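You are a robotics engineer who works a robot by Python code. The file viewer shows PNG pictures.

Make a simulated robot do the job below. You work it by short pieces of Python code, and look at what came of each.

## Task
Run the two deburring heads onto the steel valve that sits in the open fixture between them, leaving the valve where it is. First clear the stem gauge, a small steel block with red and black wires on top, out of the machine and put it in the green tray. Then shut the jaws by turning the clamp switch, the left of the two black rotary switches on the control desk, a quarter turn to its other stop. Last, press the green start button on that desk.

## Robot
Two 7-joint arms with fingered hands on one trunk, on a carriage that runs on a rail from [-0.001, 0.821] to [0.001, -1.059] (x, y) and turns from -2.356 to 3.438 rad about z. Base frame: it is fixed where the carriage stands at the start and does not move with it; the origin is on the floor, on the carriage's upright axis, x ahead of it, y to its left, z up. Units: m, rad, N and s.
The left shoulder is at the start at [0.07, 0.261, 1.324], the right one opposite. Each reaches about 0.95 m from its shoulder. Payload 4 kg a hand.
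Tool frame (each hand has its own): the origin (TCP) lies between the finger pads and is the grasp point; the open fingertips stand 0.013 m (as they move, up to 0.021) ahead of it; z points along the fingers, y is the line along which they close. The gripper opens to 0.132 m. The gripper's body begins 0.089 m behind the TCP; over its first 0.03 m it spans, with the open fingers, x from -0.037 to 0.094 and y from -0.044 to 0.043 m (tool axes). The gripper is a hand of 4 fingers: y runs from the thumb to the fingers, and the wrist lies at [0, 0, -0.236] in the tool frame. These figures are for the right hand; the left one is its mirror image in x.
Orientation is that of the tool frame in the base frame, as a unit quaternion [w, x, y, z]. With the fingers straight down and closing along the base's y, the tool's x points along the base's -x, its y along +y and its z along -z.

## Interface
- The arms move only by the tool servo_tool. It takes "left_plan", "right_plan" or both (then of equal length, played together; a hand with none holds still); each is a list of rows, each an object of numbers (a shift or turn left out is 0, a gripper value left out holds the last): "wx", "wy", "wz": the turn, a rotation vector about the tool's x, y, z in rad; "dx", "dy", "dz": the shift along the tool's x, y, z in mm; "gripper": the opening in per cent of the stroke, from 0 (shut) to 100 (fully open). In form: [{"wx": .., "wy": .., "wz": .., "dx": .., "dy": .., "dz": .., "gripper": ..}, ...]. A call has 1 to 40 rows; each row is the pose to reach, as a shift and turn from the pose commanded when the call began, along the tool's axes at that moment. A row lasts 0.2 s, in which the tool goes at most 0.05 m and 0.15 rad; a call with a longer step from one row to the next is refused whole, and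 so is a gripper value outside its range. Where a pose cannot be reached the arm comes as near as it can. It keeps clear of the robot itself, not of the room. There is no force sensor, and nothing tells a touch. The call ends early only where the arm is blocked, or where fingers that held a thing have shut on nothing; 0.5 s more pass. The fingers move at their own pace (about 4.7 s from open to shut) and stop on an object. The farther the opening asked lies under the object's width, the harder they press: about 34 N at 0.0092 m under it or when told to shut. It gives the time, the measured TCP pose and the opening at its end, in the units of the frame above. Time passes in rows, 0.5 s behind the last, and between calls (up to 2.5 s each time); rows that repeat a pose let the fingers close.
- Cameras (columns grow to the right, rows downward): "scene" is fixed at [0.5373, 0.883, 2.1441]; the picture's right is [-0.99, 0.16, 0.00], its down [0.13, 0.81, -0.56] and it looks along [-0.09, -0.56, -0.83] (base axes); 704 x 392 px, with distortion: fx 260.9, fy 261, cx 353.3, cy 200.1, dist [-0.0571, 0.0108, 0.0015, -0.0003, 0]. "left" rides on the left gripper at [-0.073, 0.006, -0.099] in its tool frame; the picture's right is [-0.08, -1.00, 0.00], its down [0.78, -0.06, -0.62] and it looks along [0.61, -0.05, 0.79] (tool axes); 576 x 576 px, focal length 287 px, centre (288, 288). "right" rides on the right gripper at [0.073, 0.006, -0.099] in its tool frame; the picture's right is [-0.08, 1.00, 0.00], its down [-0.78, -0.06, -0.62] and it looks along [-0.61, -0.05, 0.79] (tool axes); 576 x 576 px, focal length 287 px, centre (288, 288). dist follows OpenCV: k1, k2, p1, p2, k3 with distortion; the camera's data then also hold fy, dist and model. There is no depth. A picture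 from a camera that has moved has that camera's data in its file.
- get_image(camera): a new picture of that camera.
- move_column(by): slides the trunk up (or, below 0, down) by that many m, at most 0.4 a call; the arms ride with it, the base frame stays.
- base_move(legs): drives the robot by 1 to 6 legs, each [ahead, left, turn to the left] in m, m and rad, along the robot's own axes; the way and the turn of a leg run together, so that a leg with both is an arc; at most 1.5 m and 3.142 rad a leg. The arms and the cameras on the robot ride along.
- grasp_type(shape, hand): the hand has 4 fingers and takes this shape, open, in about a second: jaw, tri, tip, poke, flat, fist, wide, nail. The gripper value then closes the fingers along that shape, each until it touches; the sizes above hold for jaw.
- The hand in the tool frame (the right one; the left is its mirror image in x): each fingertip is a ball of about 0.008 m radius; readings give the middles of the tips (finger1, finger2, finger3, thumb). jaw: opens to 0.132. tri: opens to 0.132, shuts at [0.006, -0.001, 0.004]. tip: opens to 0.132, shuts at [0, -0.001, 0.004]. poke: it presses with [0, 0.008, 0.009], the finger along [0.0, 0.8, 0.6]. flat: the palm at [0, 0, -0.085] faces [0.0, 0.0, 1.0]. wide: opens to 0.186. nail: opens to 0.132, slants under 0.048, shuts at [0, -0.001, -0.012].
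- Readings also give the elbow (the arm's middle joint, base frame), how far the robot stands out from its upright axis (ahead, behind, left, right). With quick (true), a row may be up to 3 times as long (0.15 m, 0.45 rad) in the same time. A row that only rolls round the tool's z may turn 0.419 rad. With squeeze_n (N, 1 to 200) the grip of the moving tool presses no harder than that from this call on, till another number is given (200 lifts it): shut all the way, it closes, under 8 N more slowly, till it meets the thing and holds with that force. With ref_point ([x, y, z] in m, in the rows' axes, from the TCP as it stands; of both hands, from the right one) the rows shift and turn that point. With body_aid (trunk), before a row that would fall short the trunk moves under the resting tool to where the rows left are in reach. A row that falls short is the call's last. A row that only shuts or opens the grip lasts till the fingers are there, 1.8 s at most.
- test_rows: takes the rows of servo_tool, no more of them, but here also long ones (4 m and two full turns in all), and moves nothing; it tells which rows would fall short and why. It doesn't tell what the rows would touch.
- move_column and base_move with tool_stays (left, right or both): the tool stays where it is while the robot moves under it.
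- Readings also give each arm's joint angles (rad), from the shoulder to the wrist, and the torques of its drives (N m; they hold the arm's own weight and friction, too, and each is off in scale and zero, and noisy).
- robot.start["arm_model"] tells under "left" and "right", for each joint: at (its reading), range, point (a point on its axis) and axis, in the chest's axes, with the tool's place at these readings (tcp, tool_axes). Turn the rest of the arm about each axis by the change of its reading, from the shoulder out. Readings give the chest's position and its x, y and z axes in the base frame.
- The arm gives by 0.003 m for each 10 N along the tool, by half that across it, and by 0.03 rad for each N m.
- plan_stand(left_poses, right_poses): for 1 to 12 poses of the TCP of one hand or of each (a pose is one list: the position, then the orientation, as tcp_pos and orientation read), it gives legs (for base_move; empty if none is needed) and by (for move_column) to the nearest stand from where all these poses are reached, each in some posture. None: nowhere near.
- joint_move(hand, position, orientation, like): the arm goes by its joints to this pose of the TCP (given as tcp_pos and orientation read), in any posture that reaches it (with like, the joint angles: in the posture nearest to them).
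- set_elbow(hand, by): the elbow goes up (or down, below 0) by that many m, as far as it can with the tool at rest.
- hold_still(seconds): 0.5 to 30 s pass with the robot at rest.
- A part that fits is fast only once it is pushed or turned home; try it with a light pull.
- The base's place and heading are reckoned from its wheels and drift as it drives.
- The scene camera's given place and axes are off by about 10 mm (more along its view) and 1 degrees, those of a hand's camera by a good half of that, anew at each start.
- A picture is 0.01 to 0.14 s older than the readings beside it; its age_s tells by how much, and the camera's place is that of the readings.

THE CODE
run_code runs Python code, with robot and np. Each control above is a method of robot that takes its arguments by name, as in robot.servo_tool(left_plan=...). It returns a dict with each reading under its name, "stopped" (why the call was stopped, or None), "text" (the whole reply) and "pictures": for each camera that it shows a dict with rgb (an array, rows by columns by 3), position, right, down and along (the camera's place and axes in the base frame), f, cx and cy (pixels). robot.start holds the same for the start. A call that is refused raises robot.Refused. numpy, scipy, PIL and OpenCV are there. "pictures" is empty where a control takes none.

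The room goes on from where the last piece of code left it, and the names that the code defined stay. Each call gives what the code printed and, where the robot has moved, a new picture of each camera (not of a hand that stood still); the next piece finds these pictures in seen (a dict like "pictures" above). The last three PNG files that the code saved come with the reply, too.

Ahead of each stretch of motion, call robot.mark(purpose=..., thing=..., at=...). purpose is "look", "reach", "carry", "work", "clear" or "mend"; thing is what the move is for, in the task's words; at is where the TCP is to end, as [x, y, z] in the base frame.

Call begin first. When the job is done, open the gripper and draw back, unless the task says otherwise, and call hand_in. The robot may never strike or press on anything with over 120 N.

Request:
begin()

```text
The code runs in /workdir/runs/start0.
time: 0.0
left_tcp_pos: [0.3206, 0.3631, 1.2341]
left_orientation: [0.0, 0.0, 1.0, 0.0]
left_width: 0.1318
left_shape: jaw
left_fingertips: [[-0.0229, 0.0746, 0.0047], [0.0004, 0.074, 0.0043], [0.0232, 0.0746, 0.0046], [-0.0002, -0.076, 0.0043]]
left_joint angles: [0.068, 1.958, 0.195, 2.255, -1.107, 1.524, -0.873]
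left_joint torques: [6.5, 12.53, 9.63, -3.66, 1.1, 0.08, -0.2]
left_elbow: [0.0903, 0.6052, 1.4731]
right_tcp_pos: [0.4085, 0.0385, 1.2445]
right_orientation: [-0.001, 0.0, 1.0, 0.0]
right_width: 0.1318
right_shape: jaw
right_fingertips: [[0.0236, 0.0739, 0.005], [-0.0004, 0.0734, 0.0049], [-0.0228, 0.074, 0.0054], [-0.0002, -0.0752, 0.0042]]
right_joint angles: [1.906, 0.197, -1.401, 2.039, 1.97, -1.625, 0.311]
right_joint torques: [12.94, 2.36, 6.77, -1.43, -1.22, 0.1, -0.07]
right_elbow: [0.419, -0.2994, 1.4502]
trunk travel left (down, up): [-0.801, 0.139]
robot x, y, heading: [0.0044, -0.0002, -0.001]
stands out: [0.495, 0.218, 1.031, 1.269]
chest position: [0.0012, -0.0009, 1.3246]
chest axes: [[1.0, 0.0, 0.0], [0.0, 1.0, 0.0], [0.0, 0.0, 1.0]]
at 0 s; pictures: scene, right, left
```

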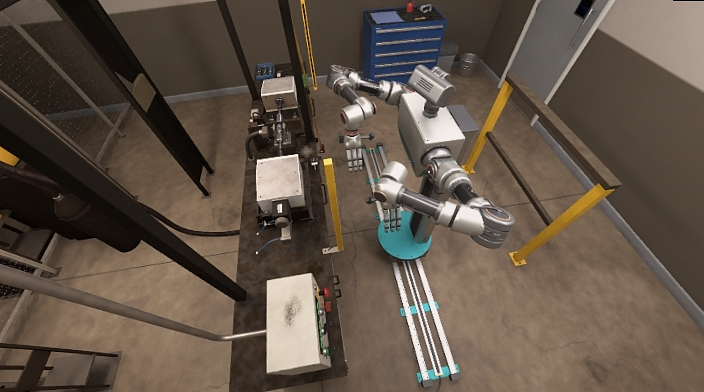

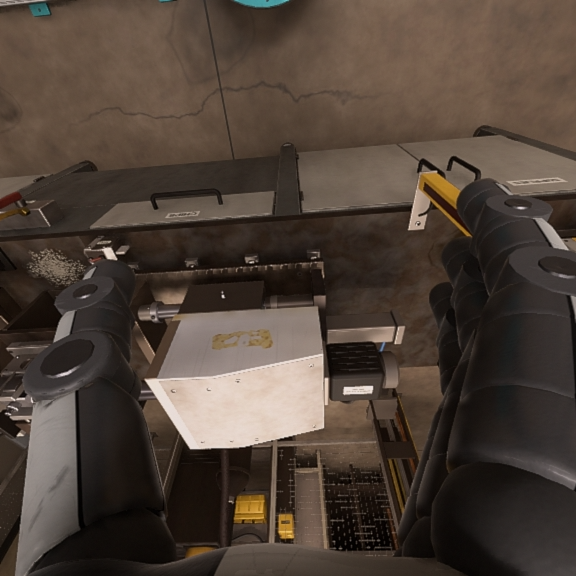

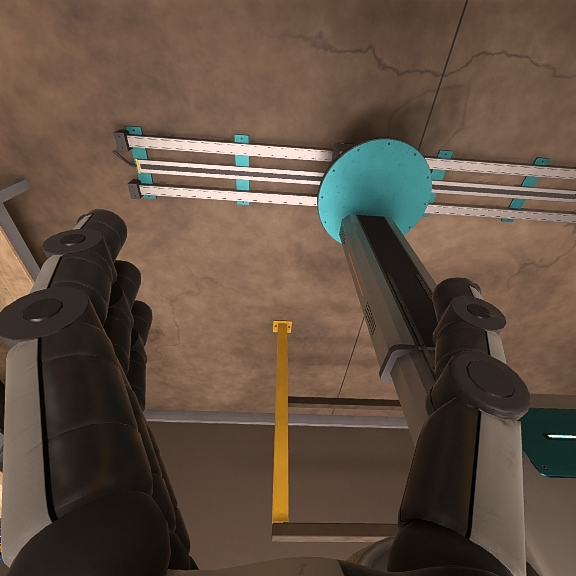

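```python
from PIL import Image
import cv2, json
s=robot.start
for k,v in s.items():
    if k not in('pictures','text'): print(k,v)
for c,p in s['pictures'].items():
    print(c,{k:v for k,v in p.items() if k!='rgb'})
im=s['pictures']['scene']['rgb']
def crop(im,x0,y0,x1,y1,k,name):
    Image.fromarray(im[y0:y1,x0:x1]).resize(((x1-x0)*k,(y1-y0)*k),Image.LANCZOS).save(name)
crop(im,220,40,360,260,5,'a.png')
crop(im,220,250,370,392,7,'b.png')
crop(im,0,0,704,392,2,'c.png')
```

```text
stopped None
time 0.0
left_tcp_pos [0.3206, 0.3631, 1.2341]
left_orientation [0.0, 0.0, 1.0, 0.0]
left_width 0.1318
left_shape jaw
left_fingertips [[-0.0229, 0.0746, 0.0047], [0.0004, 0.074, 0.0043], [0.0232, 0.0746, 0.0046], [-0.0002, -0.076, 0.0043]]
left_joint angles [0.068, 1.958, 0.195, 2.255, -1.107, 1.524, -0.873]
left_joint torques [6.5, 12.53, 9.63, -3.66, 1.1, 0.08, -0.2]
left_elbow [0.0903, 0.6052, 1.4731]
right_tcp_pos [0.4085, 0.0385, 1.2445]
right_orientation [-0.001, 0.0, 1.0, 0.0]
right_width 0.1318
right_shape jaw
right_fingertips [[0.0236, 0.0739, 0.005], [-0.0004, 0.0734, 0.0049], [-0.0228, 0.074, 0.0054], [-0.0002, -0.0752, 0.0042]]
right_joint angles [1.906, 0.197, -1.401, 2.039, 1.97, -1.625, 0.311]
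right_joint torques [12.94, 2.36, 6.77, -1.43, -1.22, 0.1, -0.07]
right_elbow [0.419, -0.2994, 1.4502]
trunk travel left (down, up) [-0.801, 0.139]
robot x, y, heading [0.0044, -0.0002, -0.001]
stands out [0.495, 0.218, 1.031, 1.269]
chest position [0.0012, -0.0009, 1.3246]
chest axes [[1.0, 0.0, 0.0], [0.0, 1.0, 0.0], [0.0, 0.0, 1.0]]
arm_model {'left': {'at': [0.06842, 1.95843, 0.1953, 2.25514, -1.10584, 1.52332, -0.87266], 'range': [[-1.15192, 2.96706], [-0.40143, 2.56563], [-2.56563, 2.56563], [0.03491, 2.51327], [-2.86234, 2.86234], [-2.00713, 2.00713], [-3.00197, 3.00197]], 'point': [[0.07, 0.1879, 0.0], [0.07, 0.261, 0.0], [0.0671, 0.3645, 0.0422], [0.0906, 0.6037, 0.1482], [0.1901, 0.5568, 0.1572], [0.3204, 0.3629, 0.1466], [0.3204, 0.3629, 0.0916]], 'axis': [[0.0, -1.0, 0.0], [0.9977, 0.0, 0.0684], [0.0259, -0.9258, -0.3771], [0.2557, 0.3708, -0.8928], [-0.7652, 0.6421, 0.0475], [0.6428, 0.766, 0.0], [0.0, 0.0, 1.0]], 'slides': [False, False, False, False, False, False, False], 'tcp': [0.3204, 0.3629, -0.0898], 'tool_axes': [[-1.0, -0.0001, 0.0], [-0.0001, 1.0, 0.0], [0.0, 0.0, -1.0]]}, 'right': {'at': [1.90538, 0.1967, -1.4008, 2.0382, 1.96995, -1.62473, 0.30997], 'range': [[-1.15192, 2.96706], [-0.40143, 2.56563], [-2.56563, 2.56563], [0.03491, 2.51327], [-2.86234, 2.86234], [-2.00713, 2.00713], [-3.00197, 3.00197]], 'point': [[0.07, -0.188, 0.0], [0.07, -0.2611, 0.0], [0.1736, -0.2829, 0.036], [0.4191, -0.3036, 0.127], [0.4146, -0.1948, 0.1448], [0.4078, 0.0386, 0.157], [0.4078, 0.0386, 0.102]], 'axis': [[0.0, -1.0, 0.0], [0.3284, 0.0, -0.9445], [0.9263, -0.1954, 0.3221], [-0.3549, -0.1659, 0.9201], [-0.3046, 0.951, 0.054], [0.9523, 0.305, 0.0], [-0.0001, 0.0, -1.0]], 'slides': [False, False, False, False, False, False, False], 'tcp': [0.4078, 0.0386, -0.0794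], 'tool_axes': [[-1.0, 0.0, 0.0001], [0.0, 1.0, 0.0], [-0.0001, 0.0, -1.0]]}}
scene {'position': array([0.5373, 0.883 , 2.1441]), 'right': array([-0.9866,  0.1631,  0.    ]), 'down': array([ 0.1347,  0.8147, -0.5641]), 'along': array([-0.092 , -0.5565, -0.8257]), 'f': 260.9, 'cx': 353.3, 'cy': 200.1, 'fy': 261.0, 'dist': array([-0.0571,  0.0108,  0.0015, -0.0003,  0.    ]), 'model': 'radial', 'age_s': 0.088}
right {'position': array([0.3348, 0.0439, 1.3425]), 'right': array([ 7.830e-02,  9.969e-01, -6.000e-04]), 'down': array([ 0.7853, -0.0614,  0.6161]), 'along': array([ 0.6142, -0.0487, -0.7877]), 'f': 287.2, 'cx': 288.0, 'cy': 288.0, 'age_s': 0.039}
left {'position': array([0.395 , 0.3681, 1.3323]), 'right': array([ 0.0775, -0.997 ,  0.    ]), 'down': array([-0.7853, -0.061 ,  0.6162]), 'along': array([-0.6143, -0.0478, -0.7876]), 'f': 287.2, 'cx': 288.0, 'cy': 288.0, 'age_s': 0.03}
at 0 s; pictures: a.png, b.png, c.png
```

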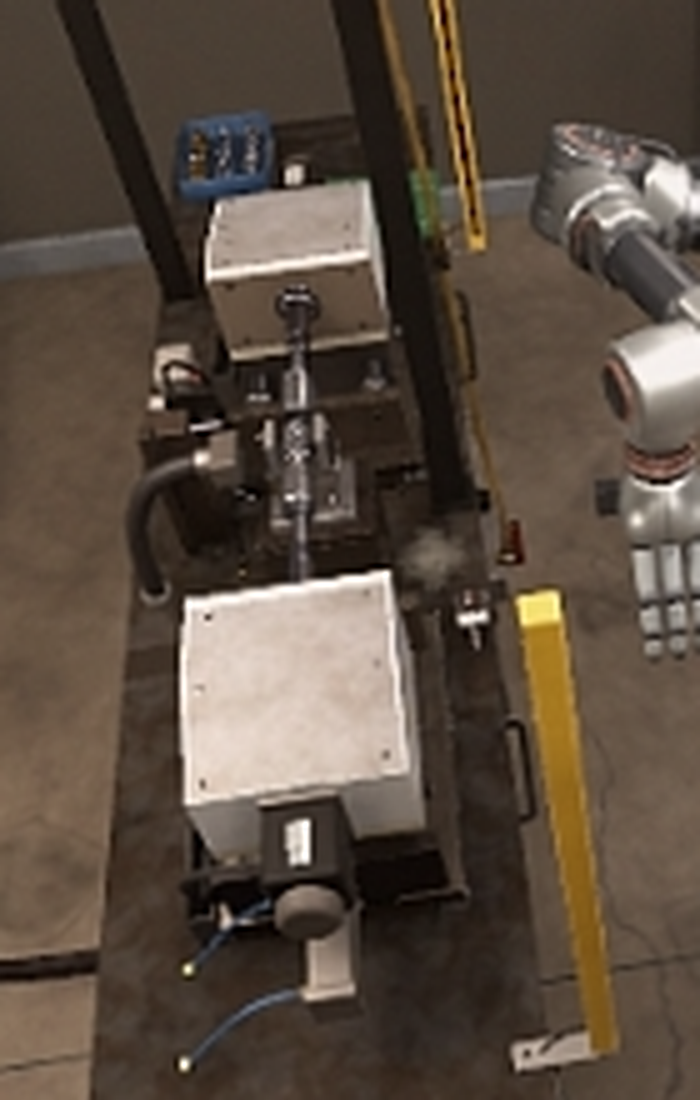

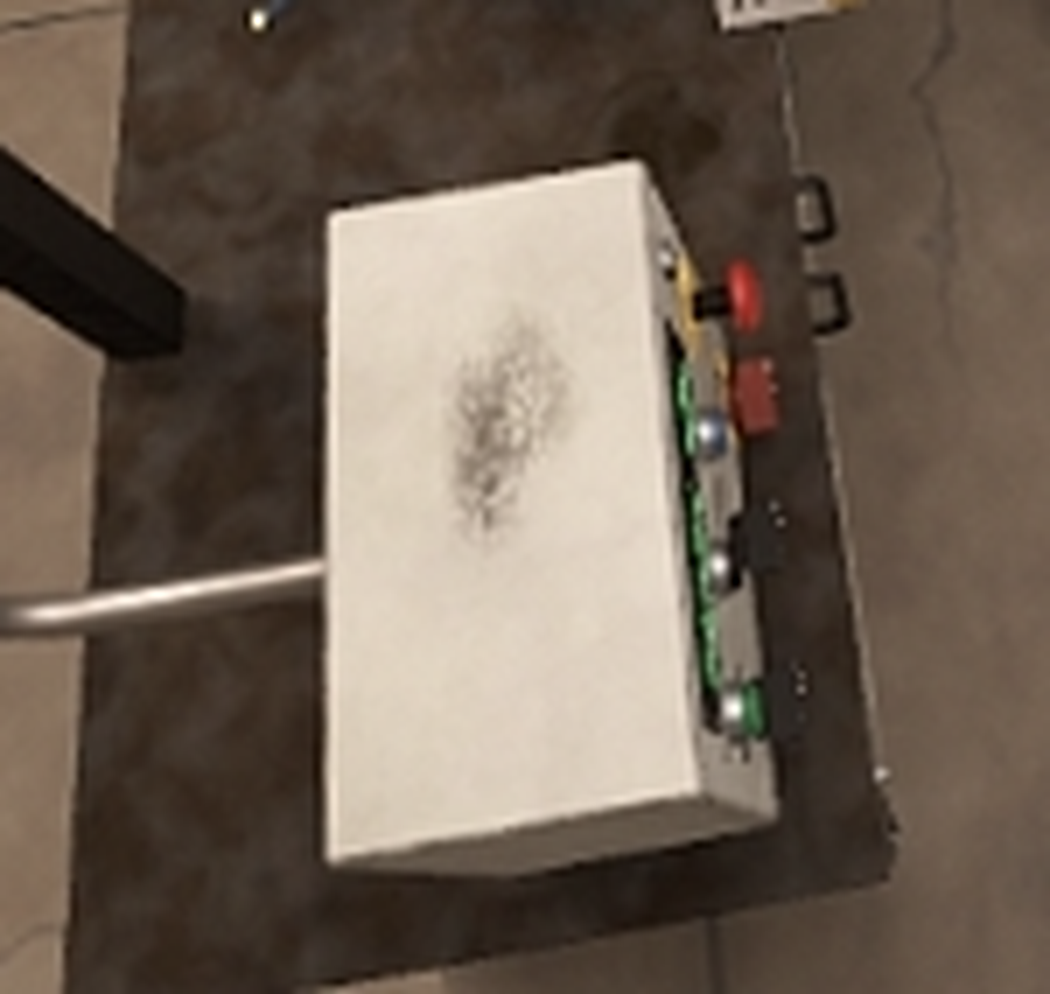

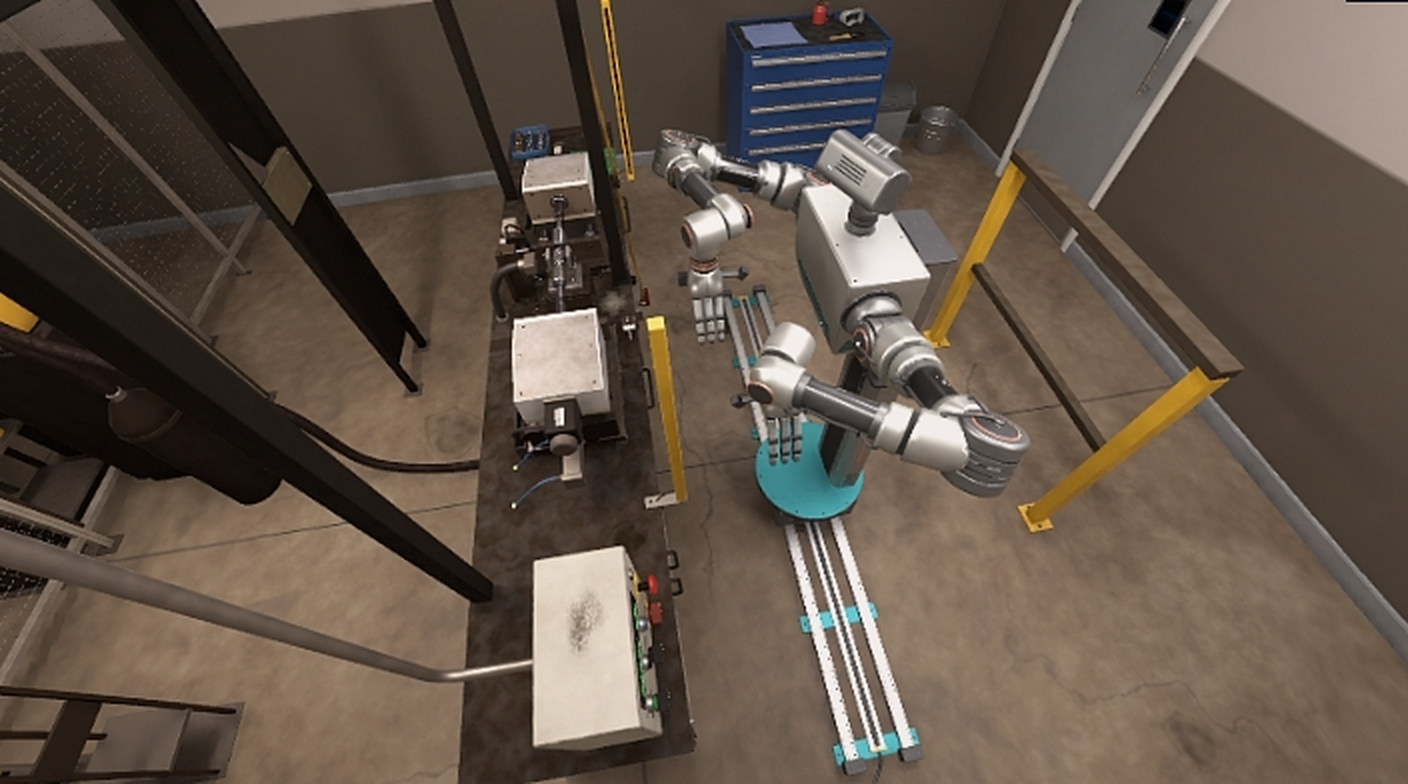

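```python
from scipy.spatial.transform import Rotation as Rot
P0=s['pictures']
def ray(p,u,v):
    if 'dist' in p:
        K=np.array([[p['f'],0,p['cx']],[0,p['fy'],p['cy']],[0,0,1]])
        x,y=cv2.undistortPoints(np.array([[[u,v]]],float),K,np.array(p['dist']))[0,0]
    else:
        x=(u-p['cx'])/p['f'];y=(v-p['cy'])/p['f']
    d=x*np.array(p['right'])+y*np.array(p['down'])+np.array(p['along'])
    return np.array(p['position']),d/np.linalg.norm(d)
def onplane(p,u,v,val,ax=2):
    o,d=ray(p,u,v);return o+d*(val-o[ax])/d[ax]
def tri(*obs):
    A=np.zeros((3,3));b=np.zeros(3);rs=[]
    for p,u,v in obs:
        o,d=ray(p,u,v);M=np.eye(3)-np.outer(d,d);A+=M;b+=M@o;rs.append((o,M))
    X=np.linalg.solve(A,b)
    return X.round(4),[round(float(np.linalg.norm(M@(X-o))),4) for o,M in rs]
def proj(p,X):
    d=np.array(X)-p['position'];x=d@p['right'];y=d@p['down'];z=d@p['along'];x/=z;y/=z
    if 'dist' in p:
        k1,k2,p1,p2,k3=p['dist'];r2=x*x+y*y;f=1+k1*r2+k2*r2*r2
        x,y=x*f+2*p1*x*y+p2*(r2+2*x*x),y*f+p1*(r2+2*y*y)+2*p2*x*y
    return np.array([p['cx']+p['f']*x,p['cy']+p.get('fy',p['f'])*y])
from PIL import ImageDraw
def zoom(p,x0,y0,x1,y1,k,name,gamma=1.0,step=None,pts=None):
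    im=p['rgb'] if isinstance(p,dict) else p
    a=(255*(im[y0:y1,x0:x1]/255.)**gamma).astype(np.uint8)
    I=Image.fromarray(a).resize(((x1-x0)*k,(y1-y0)*k),Image.BICUBIC)
    D=ImageDraw.Draw(I)
    step=step or (10 if k>=6 else 20)
    for x in range((x0//step+1)*step,x1,step):
        X=(x-x0+.5)*k;D.line([X,0,X,8],fill=(0,255,255));D.text((X+2,8),str(x),fill=(0,255,255))
    for y in range((y0//step+1)*step,y1,step):
        Y=(y-y0+.5)*k;D.line([0,Y,8,Y],fill=(0,255,255));D.text((10,Y-5),str(y),fill=(0,255,255))
    for q in (pts or []):
        X=(q[0]-x0+.5)*k;Y=(q[1]-y0+.5)*k;D.ellipse([X-3,Y-3,X+3,Y+3],outline=(255,0,255))
    I.save(name)
zoom(P0['right'],0,160,220,460,4,'a.png',0.7)
sc=[robot.get_image(camera='scene')['pictures']['scene'] for i in range(6)]
SC=dict(P0['scene']);SC['rgb']=np.mean([q['rgb'] for q in sc],0).astype(np.uint8)
zoom(SC,235,95,335,185,10,'b.png',0.7)
zoom(SC,245,45,335,115,10,'c.png',0.7)
```

```text
at 0 s; pictures: a.png, b.png, c.png
```

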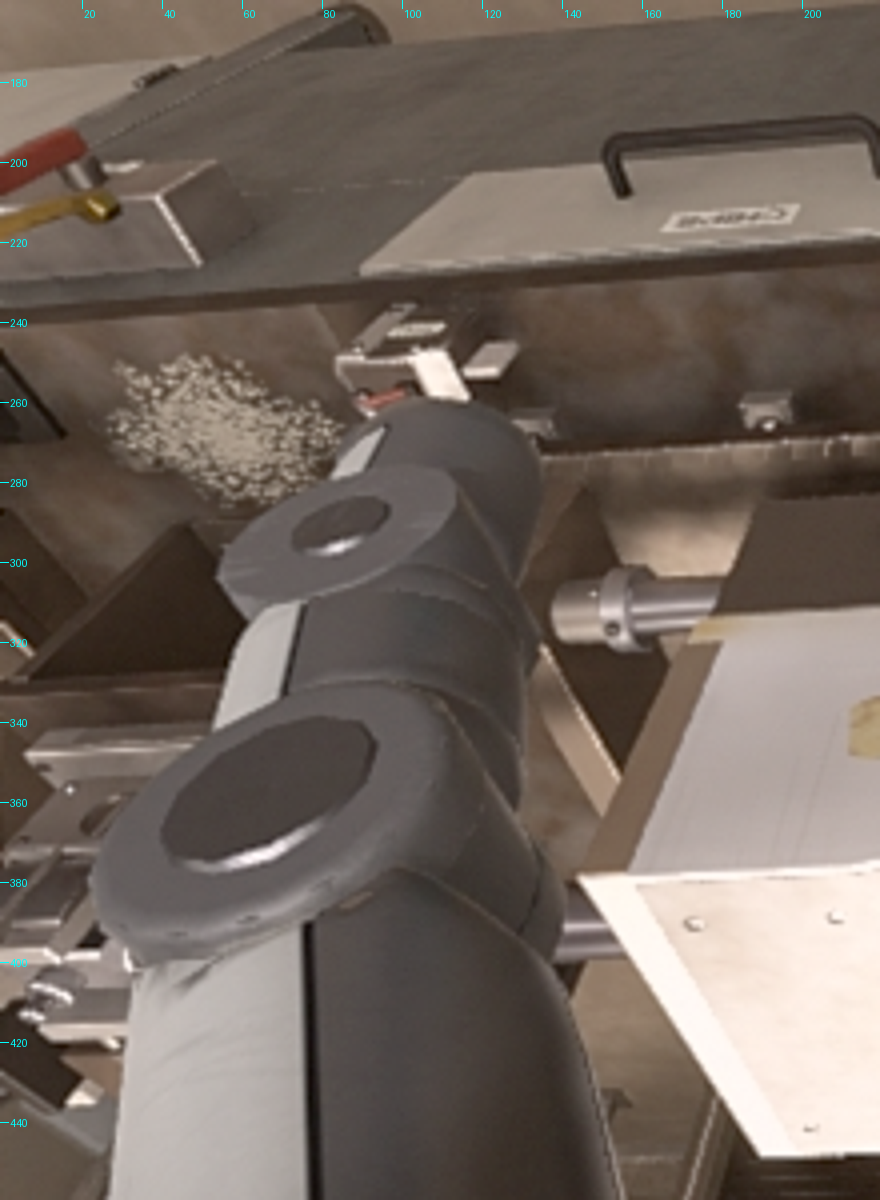

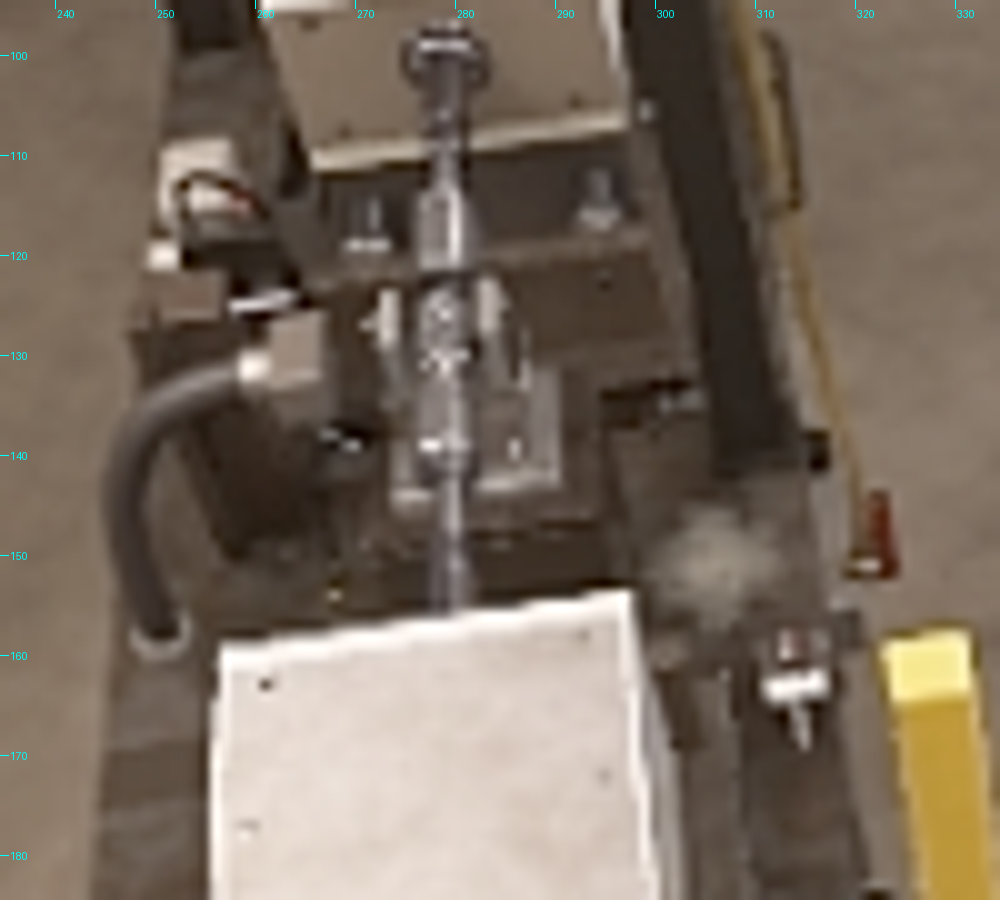

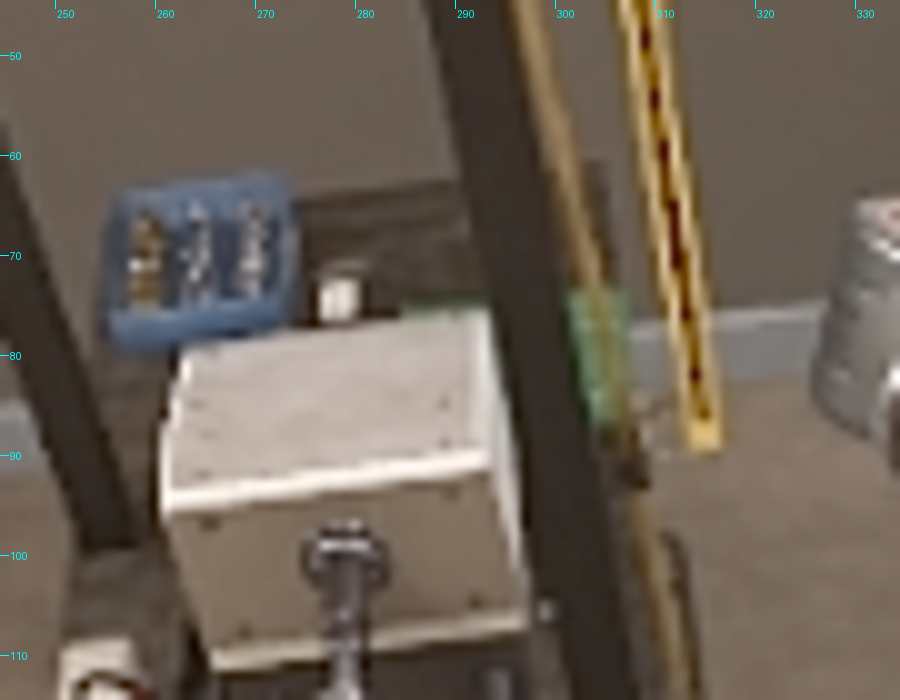

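```python
S=P0['scene'];R=P0['right']
print('gauge top',tri((S,313.5,159),(R,96,258)))
print('gauge stem tip',tri((S,315,169),(R,125,248)))
print('chips',tri((S,306,151),(R,55,266)))
print('head corner front/right top',tri((S,297.5,153.5),(R,145,378)))
print('head corner back/right top',tri((S,256,159),(R,189,449)))
print('head corner front/left top',tri((S,303,193),(R,323,354)))
print('head corner back/left top',tri((S,256.5,200.5),(R,324,428)))
print('post foot plate',tri((S,323,253.5),(R,423,230)))
print('red handle',tri((S,324,151),(R,18,193)))
zoom(R,60,220,160,300,10,'a.png',0.8)
zoom(R,380,130,576,300,5,'b.png',0.8)
zoom(SC,270,0,360,270,4,'c.png',0.7)
```

```text
gauge top (array([ 0.603 , -0.3517,  0.8653]), [0.0012, 0.0012])
gauge stem tip (array([ 0.6044, -0.3085,  0.822 ]), [0.0076, 0.0076])
chips (array([ 0.654 , -0.5087,  0.797 ]), [0.0034, 0.0034])
head corner front/right top (array([ 0.6765, -0.1896,  1.0938]), [0.002, 0.002])
head corner back/right top (array([ 0.9068, -0.1907,  1.0932]), [0.0043, 0.0043])
head corner front/left top (array([0.6653, 0.0712, 1.0726]), [0.0045, 0.0045])
head corner back/left top (array([0.9014, 0.073 , 1.0648]), [0.0043, 0.0043])
post foot plate (array([0.6154, 0.2994, 0.8088]), [0.0075, 0.0075])
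red handle (array([ 0.5245, -0.6081,  0.6729]), [0.0003, 0.0003])
at 0 s; pictures: a.png, b.png, c.png
```

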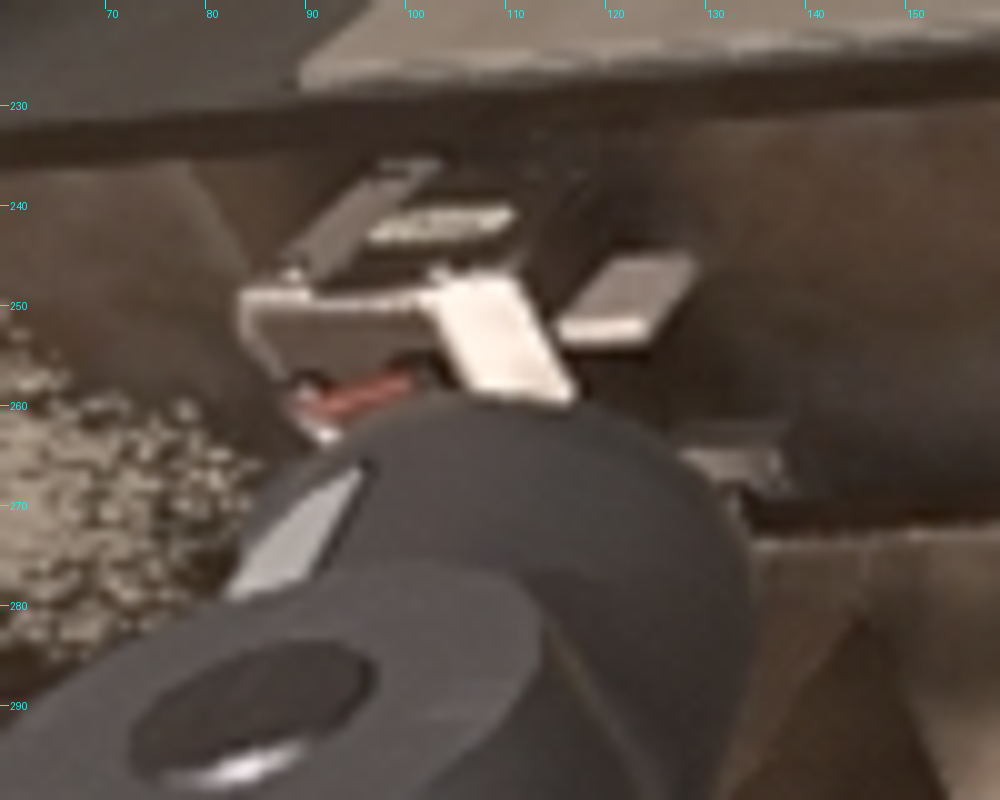

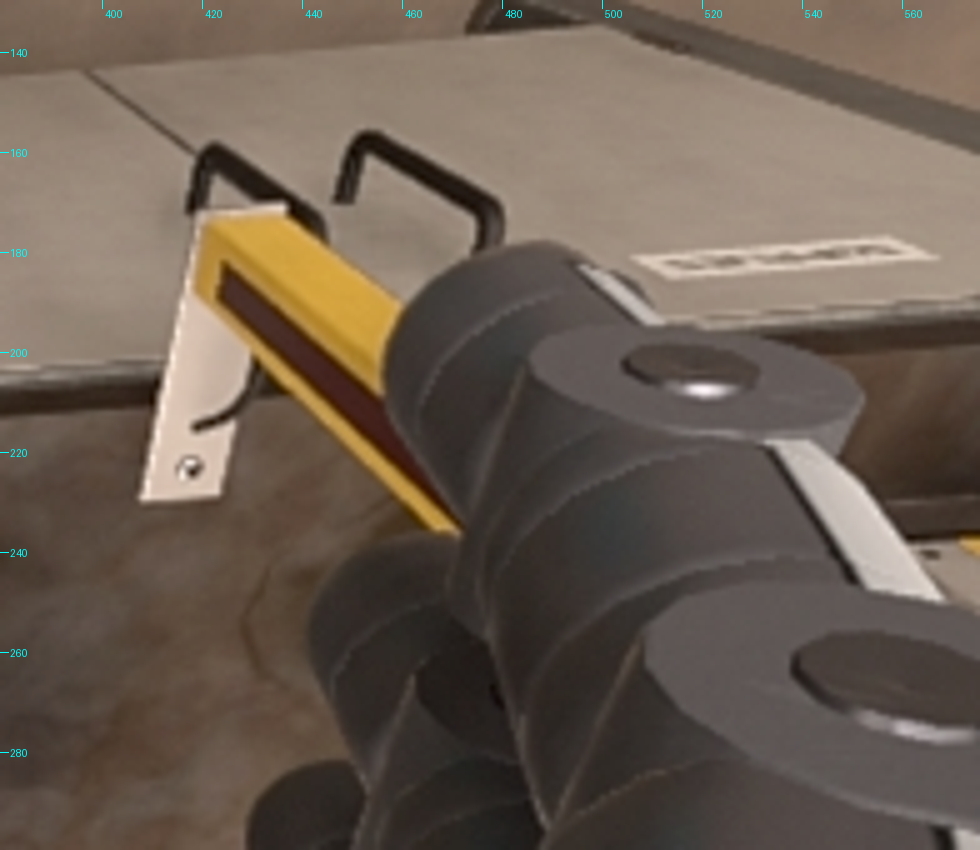

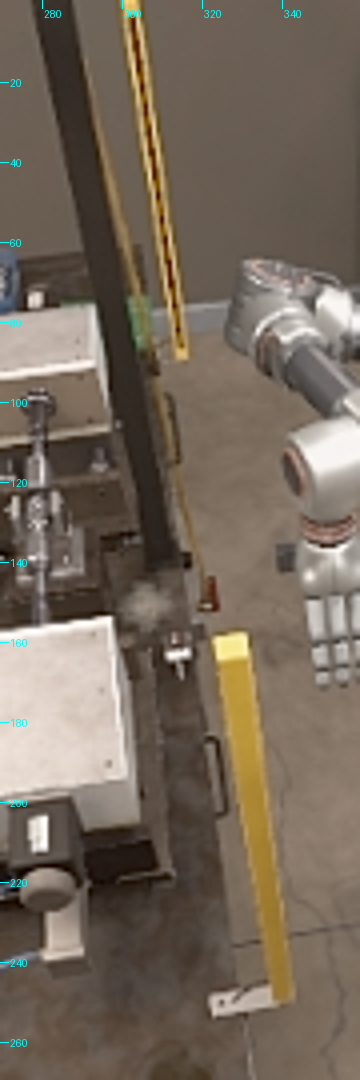

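```python
for n,u,v,z in [('tray far front',307,73.5,.84),('tray far back',285,75,.84),('tray near front',307,87,.84),('black post foot L',305.5,142,.8),('black post foot R',314,141,.8),
 ('far yellow post foot',315,89,.8),('near yellow foot',341,249,.8),('bench far corner',304,61,.8),('bench edge',316,150,.8),('bench edge',331,255,.8),('bench near corner',347,375,.8),
 ('far head top front near',293.5,91,1.08),('far head top front far',293,75.5,1.08),('far head top back near',261,95,1.08),('other wires',255,113,1.1),('other wires',255,113,1.2),('valve',279,128,1.0),('blue tray',264,70,.82),('back post',255,99,.8)]:
    print(n,onplane(S,u,v,z).round(3))
print('near yellow top',onplane(S,327,161,0.29,1))
print('black post up',onplane(S,283,0,-0.6,1),onplane(S,297,70,-0.6,1))
print('hose',onplane(S,297,45,-0.62,1),onplane(S,309,95,-0.62,1),onplane(S,320,145,-0.62,1))
for z in (1.0,1.1,1.2,1.3):
    print(z,[onplane(S,u,v,z).round(3) for u,v in [(311.5,273),(319.5,363),(267,280.5),(267,373)]])
print([onplane(S,u,v,.8).round(3) for u,v in [(331,367)]])
print('R tcp',proj(S,s['right_tcp_pos']),'L tcp',proj(S,s['left_tcp_pos']))
zoom(R,500,180,576,300,8,'a.png',0.8)
zoom(SC,300,265,350,380,9,'b.png',0.6)
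```

```text
tray far front [ 0.584 -1.471  0.84 ]
tray far back [ 0.786 -1.483  0.84 ]
tray near front [ 0.596 -1.248  0.84 ]
black post foot L [ 0.652 -0.595  0.8  ]
black post foot R [ 0.589 -0.595  0.8  ]
far yellow post foot [ 0.529 -1.269  0.8  ]
near yellow foot [0.508 0.289 0.8  ]
bench far corner [ 0.601 -1.788  0.8  ]
bench edge [ 0.582 -0.499  0.8  ]
bench edge [0.567 0.316 0.8  ]
bench near corner [0.564 0.88  0.8  ]
far head top front near [ 0.683 -0.823  1.08 ]
far head top front far [ 0.681 -1.029  1.08 ]
far head top back near [ 0.909 -0.817  1.08 ]
other wires [ 0.932 -0.59   1.1  ]
other wires [ 0.894 -0.449  1.2  ]
valve [ 0.801 -0.539  1.   ]
blue tray [ 0.991 -1.65   0.82 ]
back post [ 1.057 -1.213  0.8  ]
near yellow top [0.52658627 0.29       1.51218258]
black post up [ 0.6279604  -0.6         1.69902476] [ 0.62020967 -0.6         1.3494833 ]
hose [ 0.5978565  -0.62        1.47891897] [ 0.57426055 -0.62        1.16756807] [ 0.54902347 -0.62        0.729421  ]
1.0 [array([0.659, 0.471, 1.   ]), array([0.657, 0.825, 1.   ]), array([0.857, 0.474, 1.   ]), array([0.854, 0.828, 1.   ])]
1.1 [array([0.648, 0.507, 1.1  ]), array([0.647, 0.83 , 1.1  ]), array([0.829, 0.51 , 1.1  ]), array([0.826, 0.833, 1.1  ])]
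1.2 [array([0.638, 0.543, 1.2  ]), array([0.636, 0.836, 1.2  ]), array([0.801, 0.546, 1.2  ]), array([0.799, 0.838, 1.2  ])]
1.3 [array([0.627, 0.579, 1.3  ]), array([0.626, 0.841, 1.3  ]), array([0.773, 0.581, 1.3  ]), array([0.771, 0.843, 1.3  ])]
[array([0.629, 0.839, 0.8  ])]
R tcp [351.03051703 158.01530542] L tcp [385.00088458 215.00025496]
at 0 s; pictures: a.png, b.png
```

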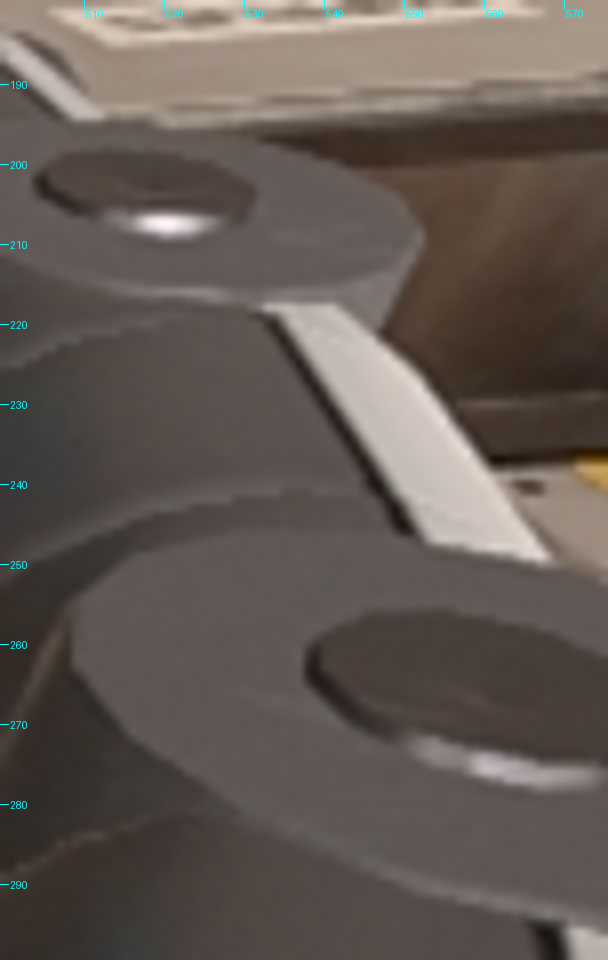

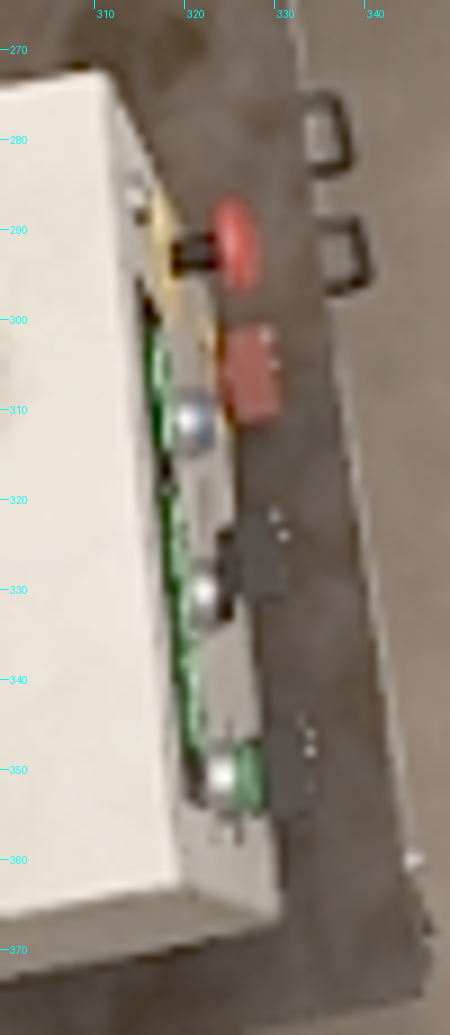

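```python
def Q2R(q): return Rot.from_quat([q[1],q[2],q[3],q[0]])
def R2Q(r): q=r.as_quat(); return [float(q[3]),float(q[0]),float(q[1]),float(q[2])]
last=dict(s)
def upd(r):
    global last
    last.update({k:v for k,v in r.items()}); return r
def pose(h): return np.array(last[h+'_tcp_pos']),Q2R(last[h+'_orientation'])
from scipy.spatial.transform import Slerp
def path(h,wps,step=0.035,astep=0.11,n=None,ease=True,smooth=0,start=None):
    """wps: list of (pos,Rot or None); returns list of (pos,Rot)"""
    p0,r0=start or pose(h)
    Ps=[np.array(p0)];Rs=[r0]
    for p,r in wps:
        Ps.append(np.array(p,float));Rs.append(r if r is not None else Rs[-1])
    c=[0]
    for i in range(1,len(Ps)):
        c.append(c[-1]+max(np.linalg.norm(Ps[i]-Ps[i-1])/step,(Rs[i-1].inv()*Rs[i]).magnitude()/astep,1e-3))
    c=np.array(c);N=n or int(np.ceil(c[-1]*(1.15 if ease else 1)))+(1 if ease else 0)
    t=np.arange(1,N+1)/N
    if ease and N>3:
        w=np.ones(N);w[0]=.45;w[-1]=.3;w[1]=.85;w[-2]=.7;t=np.cumsum(w)/w.sum()
    sl=Slerp(c,Rot.concatenate(Rs));Ps=np.array(Ps)
    out=[]
    for u in np.clip(t*c[-1],0,c[-1]):
        hw=min(smooth,u,c[-1]-u)
        us=u+np.linspace(-hw,hw,9)
        out.append((np.array([np.interp(us,c,Ps[:,k]).mean() for k in range(3)]),sl(u)))
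    return out
def rows(h,pth,grip=None,start=None):
    p0,r0=start or pose(h);o=[]
    for i,(p,r) in enumerate(pth):
        d=r0.inv().apply(p-p0)*1000;w=(r0.inv()*r).as_rotvec()
        row=dict(dx=float(d[0]),dy=float(d[1]),dz=float(d[2]),wx=float(w[0]),wy=float(w[1]),wz=float(w[2]))
        if grip is not None: row['gripper']=float(grip[i] if hasattr(grip,'__len__') else grip)
        o.append(row)
    return o
def show(r,hs=('left','right')):
    print('stopped',r.get('stopped'),'t',r.get('time'),'base',r.get('robot x, y, heading'),'chest',r.get('chest position'),'out',r.get('stands out'))
    for h in hs:
        print(h,*[f"{k}={r.get(h+'_'+k)}" for k in('tcp_pos','orientation','width','elbow','joint angles','joint torques')])
AM=s['arm_model']
def fk(h,q,chest=None,axes=None):
    m=AM[h];pts=np.array(m['point']+[m['tcp']]);ax=np.array(m['axis']);T=np.array(m['tool_axes'])
    for i in range(7):
        r=Rot.from_rotvec(ax[i]/np.linalg.norm(ax[i])*(q[i]-m['at'][i]))
        pts[i+1:]=r.apply(pts[i+1:]-pts[i])+pts[i]
        if i<6: ax[i+1:]=r.apply(ax[i+1:])
        T=r.apply(T)
    A=np.array(last['chest axes'] if axes is None else axes);c=np.array(last['chest position'] if chest is None else chest)
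    return pts@A+c,T@A
DOWN=Q2R([0,0,1,0])
pl=rows('right',path('right',[([0.52,-0.35,1.05],DOWN)]))
r=robot.test_rows(right_plan=pl);print(len(pl),r)
```

```text
16 {'stopped': None, 'text': 'every row is in reach\nright fingertips at the last pose, as now bent (base frame): [[0.497, -0.276, 1.045], [0.52, -0.276, 1.045], [0.543, -0.276, 1.045], [0.52, -0.425, 1.046]]', 'every row is in reach': '', 'right fingertips at the last pose, as now bent (base frame)': [[0.497, -0.276, 1.045], [0.52, -0.276, 1.045], [0.543, -0.276, 1.045], [0.52, -0.425, 1.046]], 'pictures': {}}
at 0 s; pictures: scene
```

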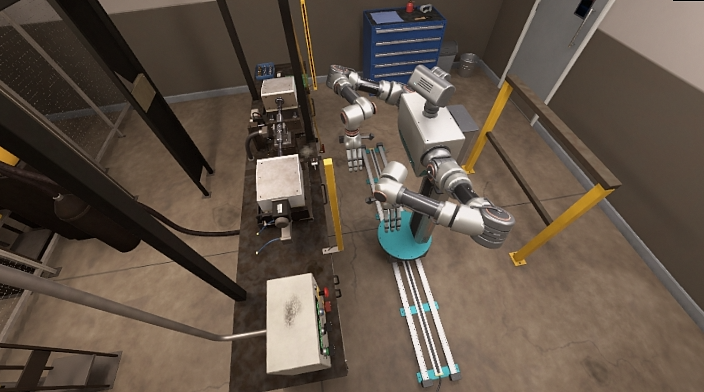

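```python
robot.mark(purpose='reach',thing='stem gauge',at=[0.52,-0.35,1.05])
r=upd(robot.servo_tool(right_plan=pl));show(r);print(list(r['pictures']))
```

```text
stopped None t 3.7 base [0.0044, -0.0002, -0.001] chest [0.0012, -0.0008, 1.3245] out [0.568, 0.219, 1.031, 1.269]
left tcp_pos=[0.3207, 0.3631, 1.2341] orientation=[0.0, 0.0, 1.0, 0.0] width=0.1318 elbow=[0.0903, 0.6052, 1.4731] joint angles=[0.068, 1.958, 0.195, 2.255, -1.107, 1.524, -0.873] joint torques=[6.24, 13.07, 9.6, -3.75, 1.08, 0.07, -0.2]
right tcp_pos=[0.5187, -0.3496, 1.0506] orientation=[-0.001, 0.0, 1.0, 0.0] width=0.1318 elbow=[0.2632, -0.5807, 1.3167] joint angles=[1.532, 1.107, -1.635, 2.122, 1.504, -1.494, -0.553] joint torques=[11.67, 1.45, 6.78, 0.84, -1.25, -0.01, -0.02]
[]
at 4 s; pictures: scene, right
```

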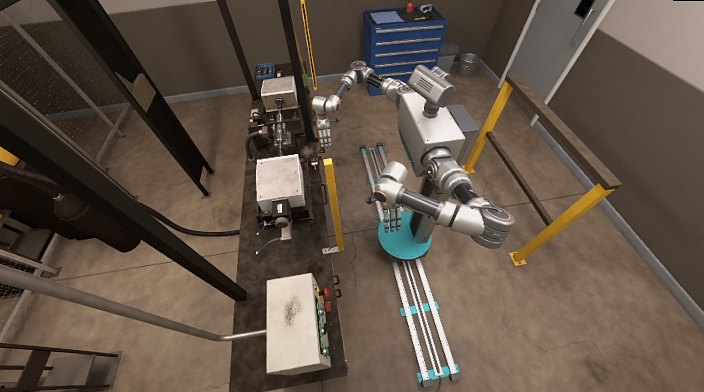

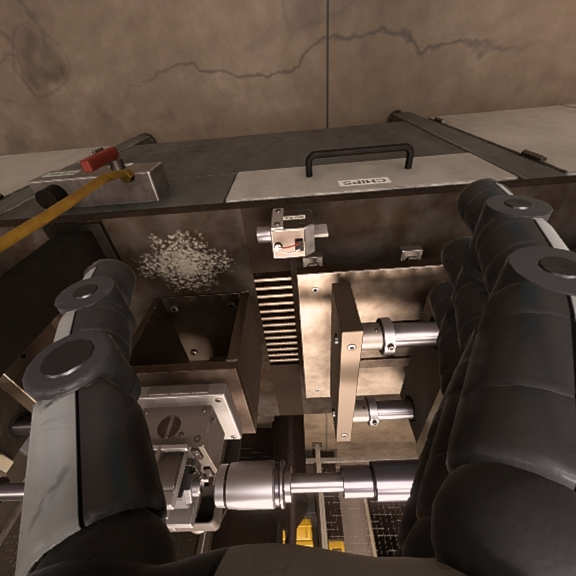

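```python
R1=seen['right'];S1=seen['scene']
zoom(R1,245,195,340,275,11,'a.png',0.8)
zoom(R1,100,360,320,560,5,'b.png',0.7)
print({k:v for k,v in R1.items() if k!='rgb'})
```

```text
{'position': array([ 0.4466, -0.3441,  1.1484]), 'right': array([7.850e-02, 9.969e-01, 2.000e-04]), 'down': array([ 0.7853, -0.062 ,  0.6159]), 'along': array([ 0.614 , -0.0481, -0.7878]), 'f': 287.2, 'cx': 288.0, 'cy': 288.0, 'age_s': 0.021}
at 4 s; pictures: a.png, b.png
```

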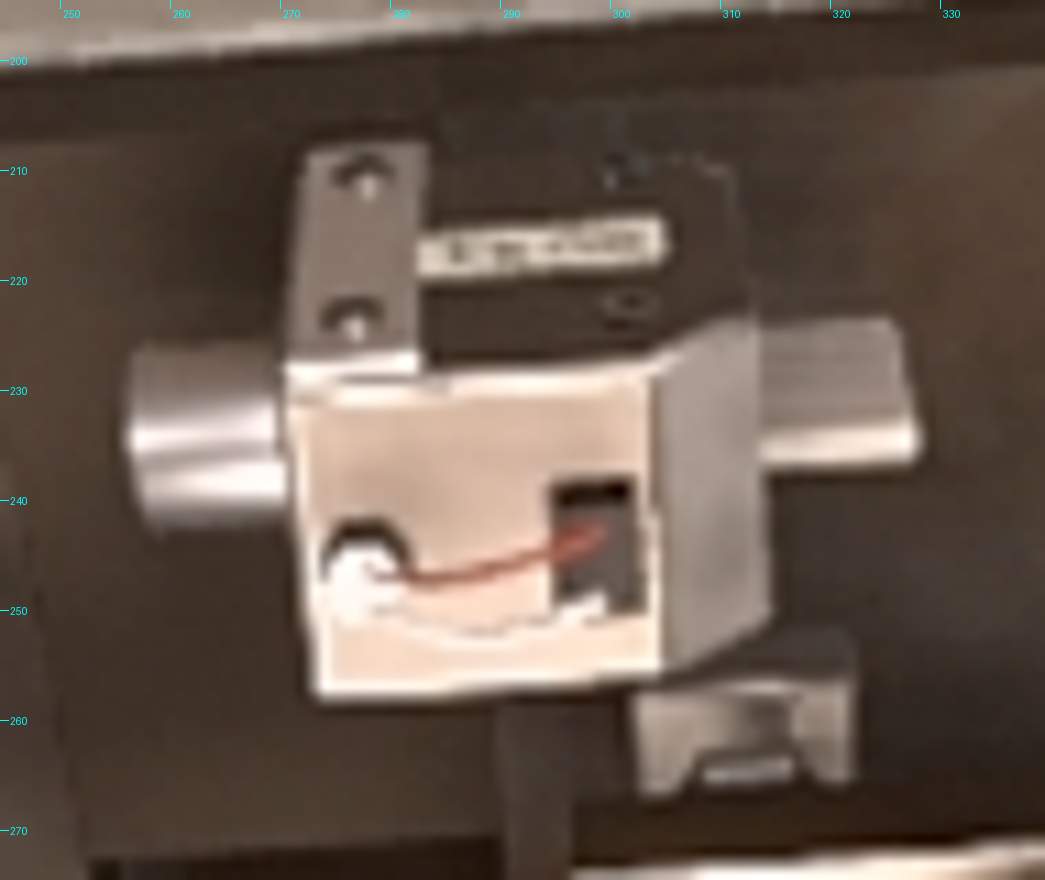

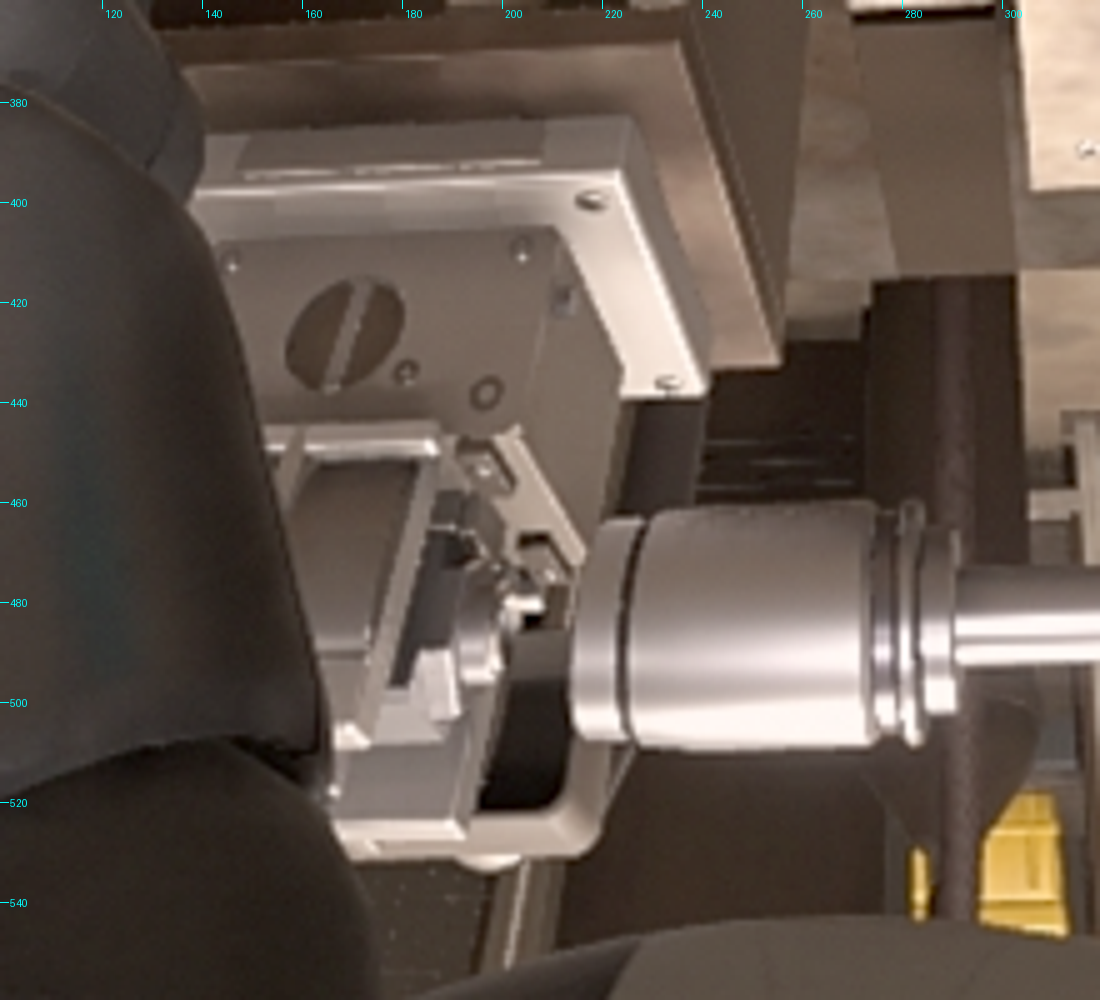

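```python
print('top front -y',tri((R,84,249.5),(R1,271,230)))
print('top front +y',tri((R,102,249),(R1,303.5,227.5)))
print('top back -y',tri((R,91,264),(R1,273.5,258)))
print('chamfer front',tri((R,110.5,246.5),(R1,313,222.5)))
print('chamfer back',tri((R,117,259.5),(R1,314.5,250)))
print('blade top tip',tri((R,123.5,252),(R1,328,234.5)))
print('blade bottom tip',tri((R,129,245),(R1,326,223.5)))
print('plate bottom -y',tri((R,98,235.5),(R1,272.5,208)))
print('label end',tri((R,110,241),(R1,305,216.5)))
print('clamp bolt',tri((R,191.5,265),(R1,413,259)))
print('box corner',tri((R,49.5,225),(R1,160,199)))
for z in (0.85,0.855,0.86):
    print(z,[onplane(R1,u,v,z).round(4) for u,v in[(271,229.5),(304,227),(304.5,255.5),(273.5,258)]])
im=Image.fromarray(np.mean([robot.get_image(camera='right')['pictures']['right']['rgb'] for i in range(5)],0).astype(np.uint8)[205:230,275:312]).rotate(180).resize((37*20,25*40),Image.LANCZOS);im.save('a.png')
zoom(R1,0,130,200,330,5,'b.png',0.6)
zoom(S1,290,40,380,180,7,'c.png',0.7)
```

```text
top front -y (array([ 0.5892, -0.3743,  0.857 ]), [0.0012, 0.0012])
top front +y (array([ 0.5896, -0.3382,  0.8576]), [0.0004, 0.0004])
top back -y (array([ 0.6218, -0.3749,  0.861 ]), [0.0025, 0.0025])
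chamfer front (array([ 0.5903, -0.3269,  0.847 ]), [0.0002, 0.0002])
chamfer back (array([ 0.6216, -0.3262,  0.85  ]), [0.0022, 0.0022])
blade top tip (array([ 0.6075, -0.3096,  0.8435]), [0.0008, 0.0008])
blade bottom tip (array([ 0.606 , -0.3092,  0.8175]), [0.0006, 0.0006])
plate bottom -y (array([ 0.587 , -0.3747,  0.8022]), [0.0007, 0.0007])
label end (array([ 0.5884, -0.3353,  0.83  ]), [0.0012, 0.0012])
clamp bolt (array([ 0.6644, -0.193 ,  0.8201]), [0.0016, 0.0016])
box corner (array([ 0.6017, -0.5646,  0.6924]), [0.0012, 0.0012])
0.85 [array([ 0.5934, -0.375 ,  0.85  ]), array([ 0.5933, -0.3374,  0.85  ]), array([ 0.6309, -0.3385,  0.85  ]), array([ 0.6315, -0.3763,  0.85  ])]
0.855 [array([ 0.591 , -0.3745,  0.855 ]), array([ 0.5908, -0.3375,  0.855 ]), array([ 0.6278, -0.3386,  0.855 ]), array([ 0.6284, -0.3758,  0.855 ])]
0.86 [array([ 0.5885, -0.3739,  0.86  ]), array([ 0.5884, -0.3376,  0.86  ]), array([ 0.6247, -0.3387,  0.86  ]), array([ 0.6253, -0.3752,  0.86  ])]
at 4 s; pictures: a.png, b.png, c.png
```

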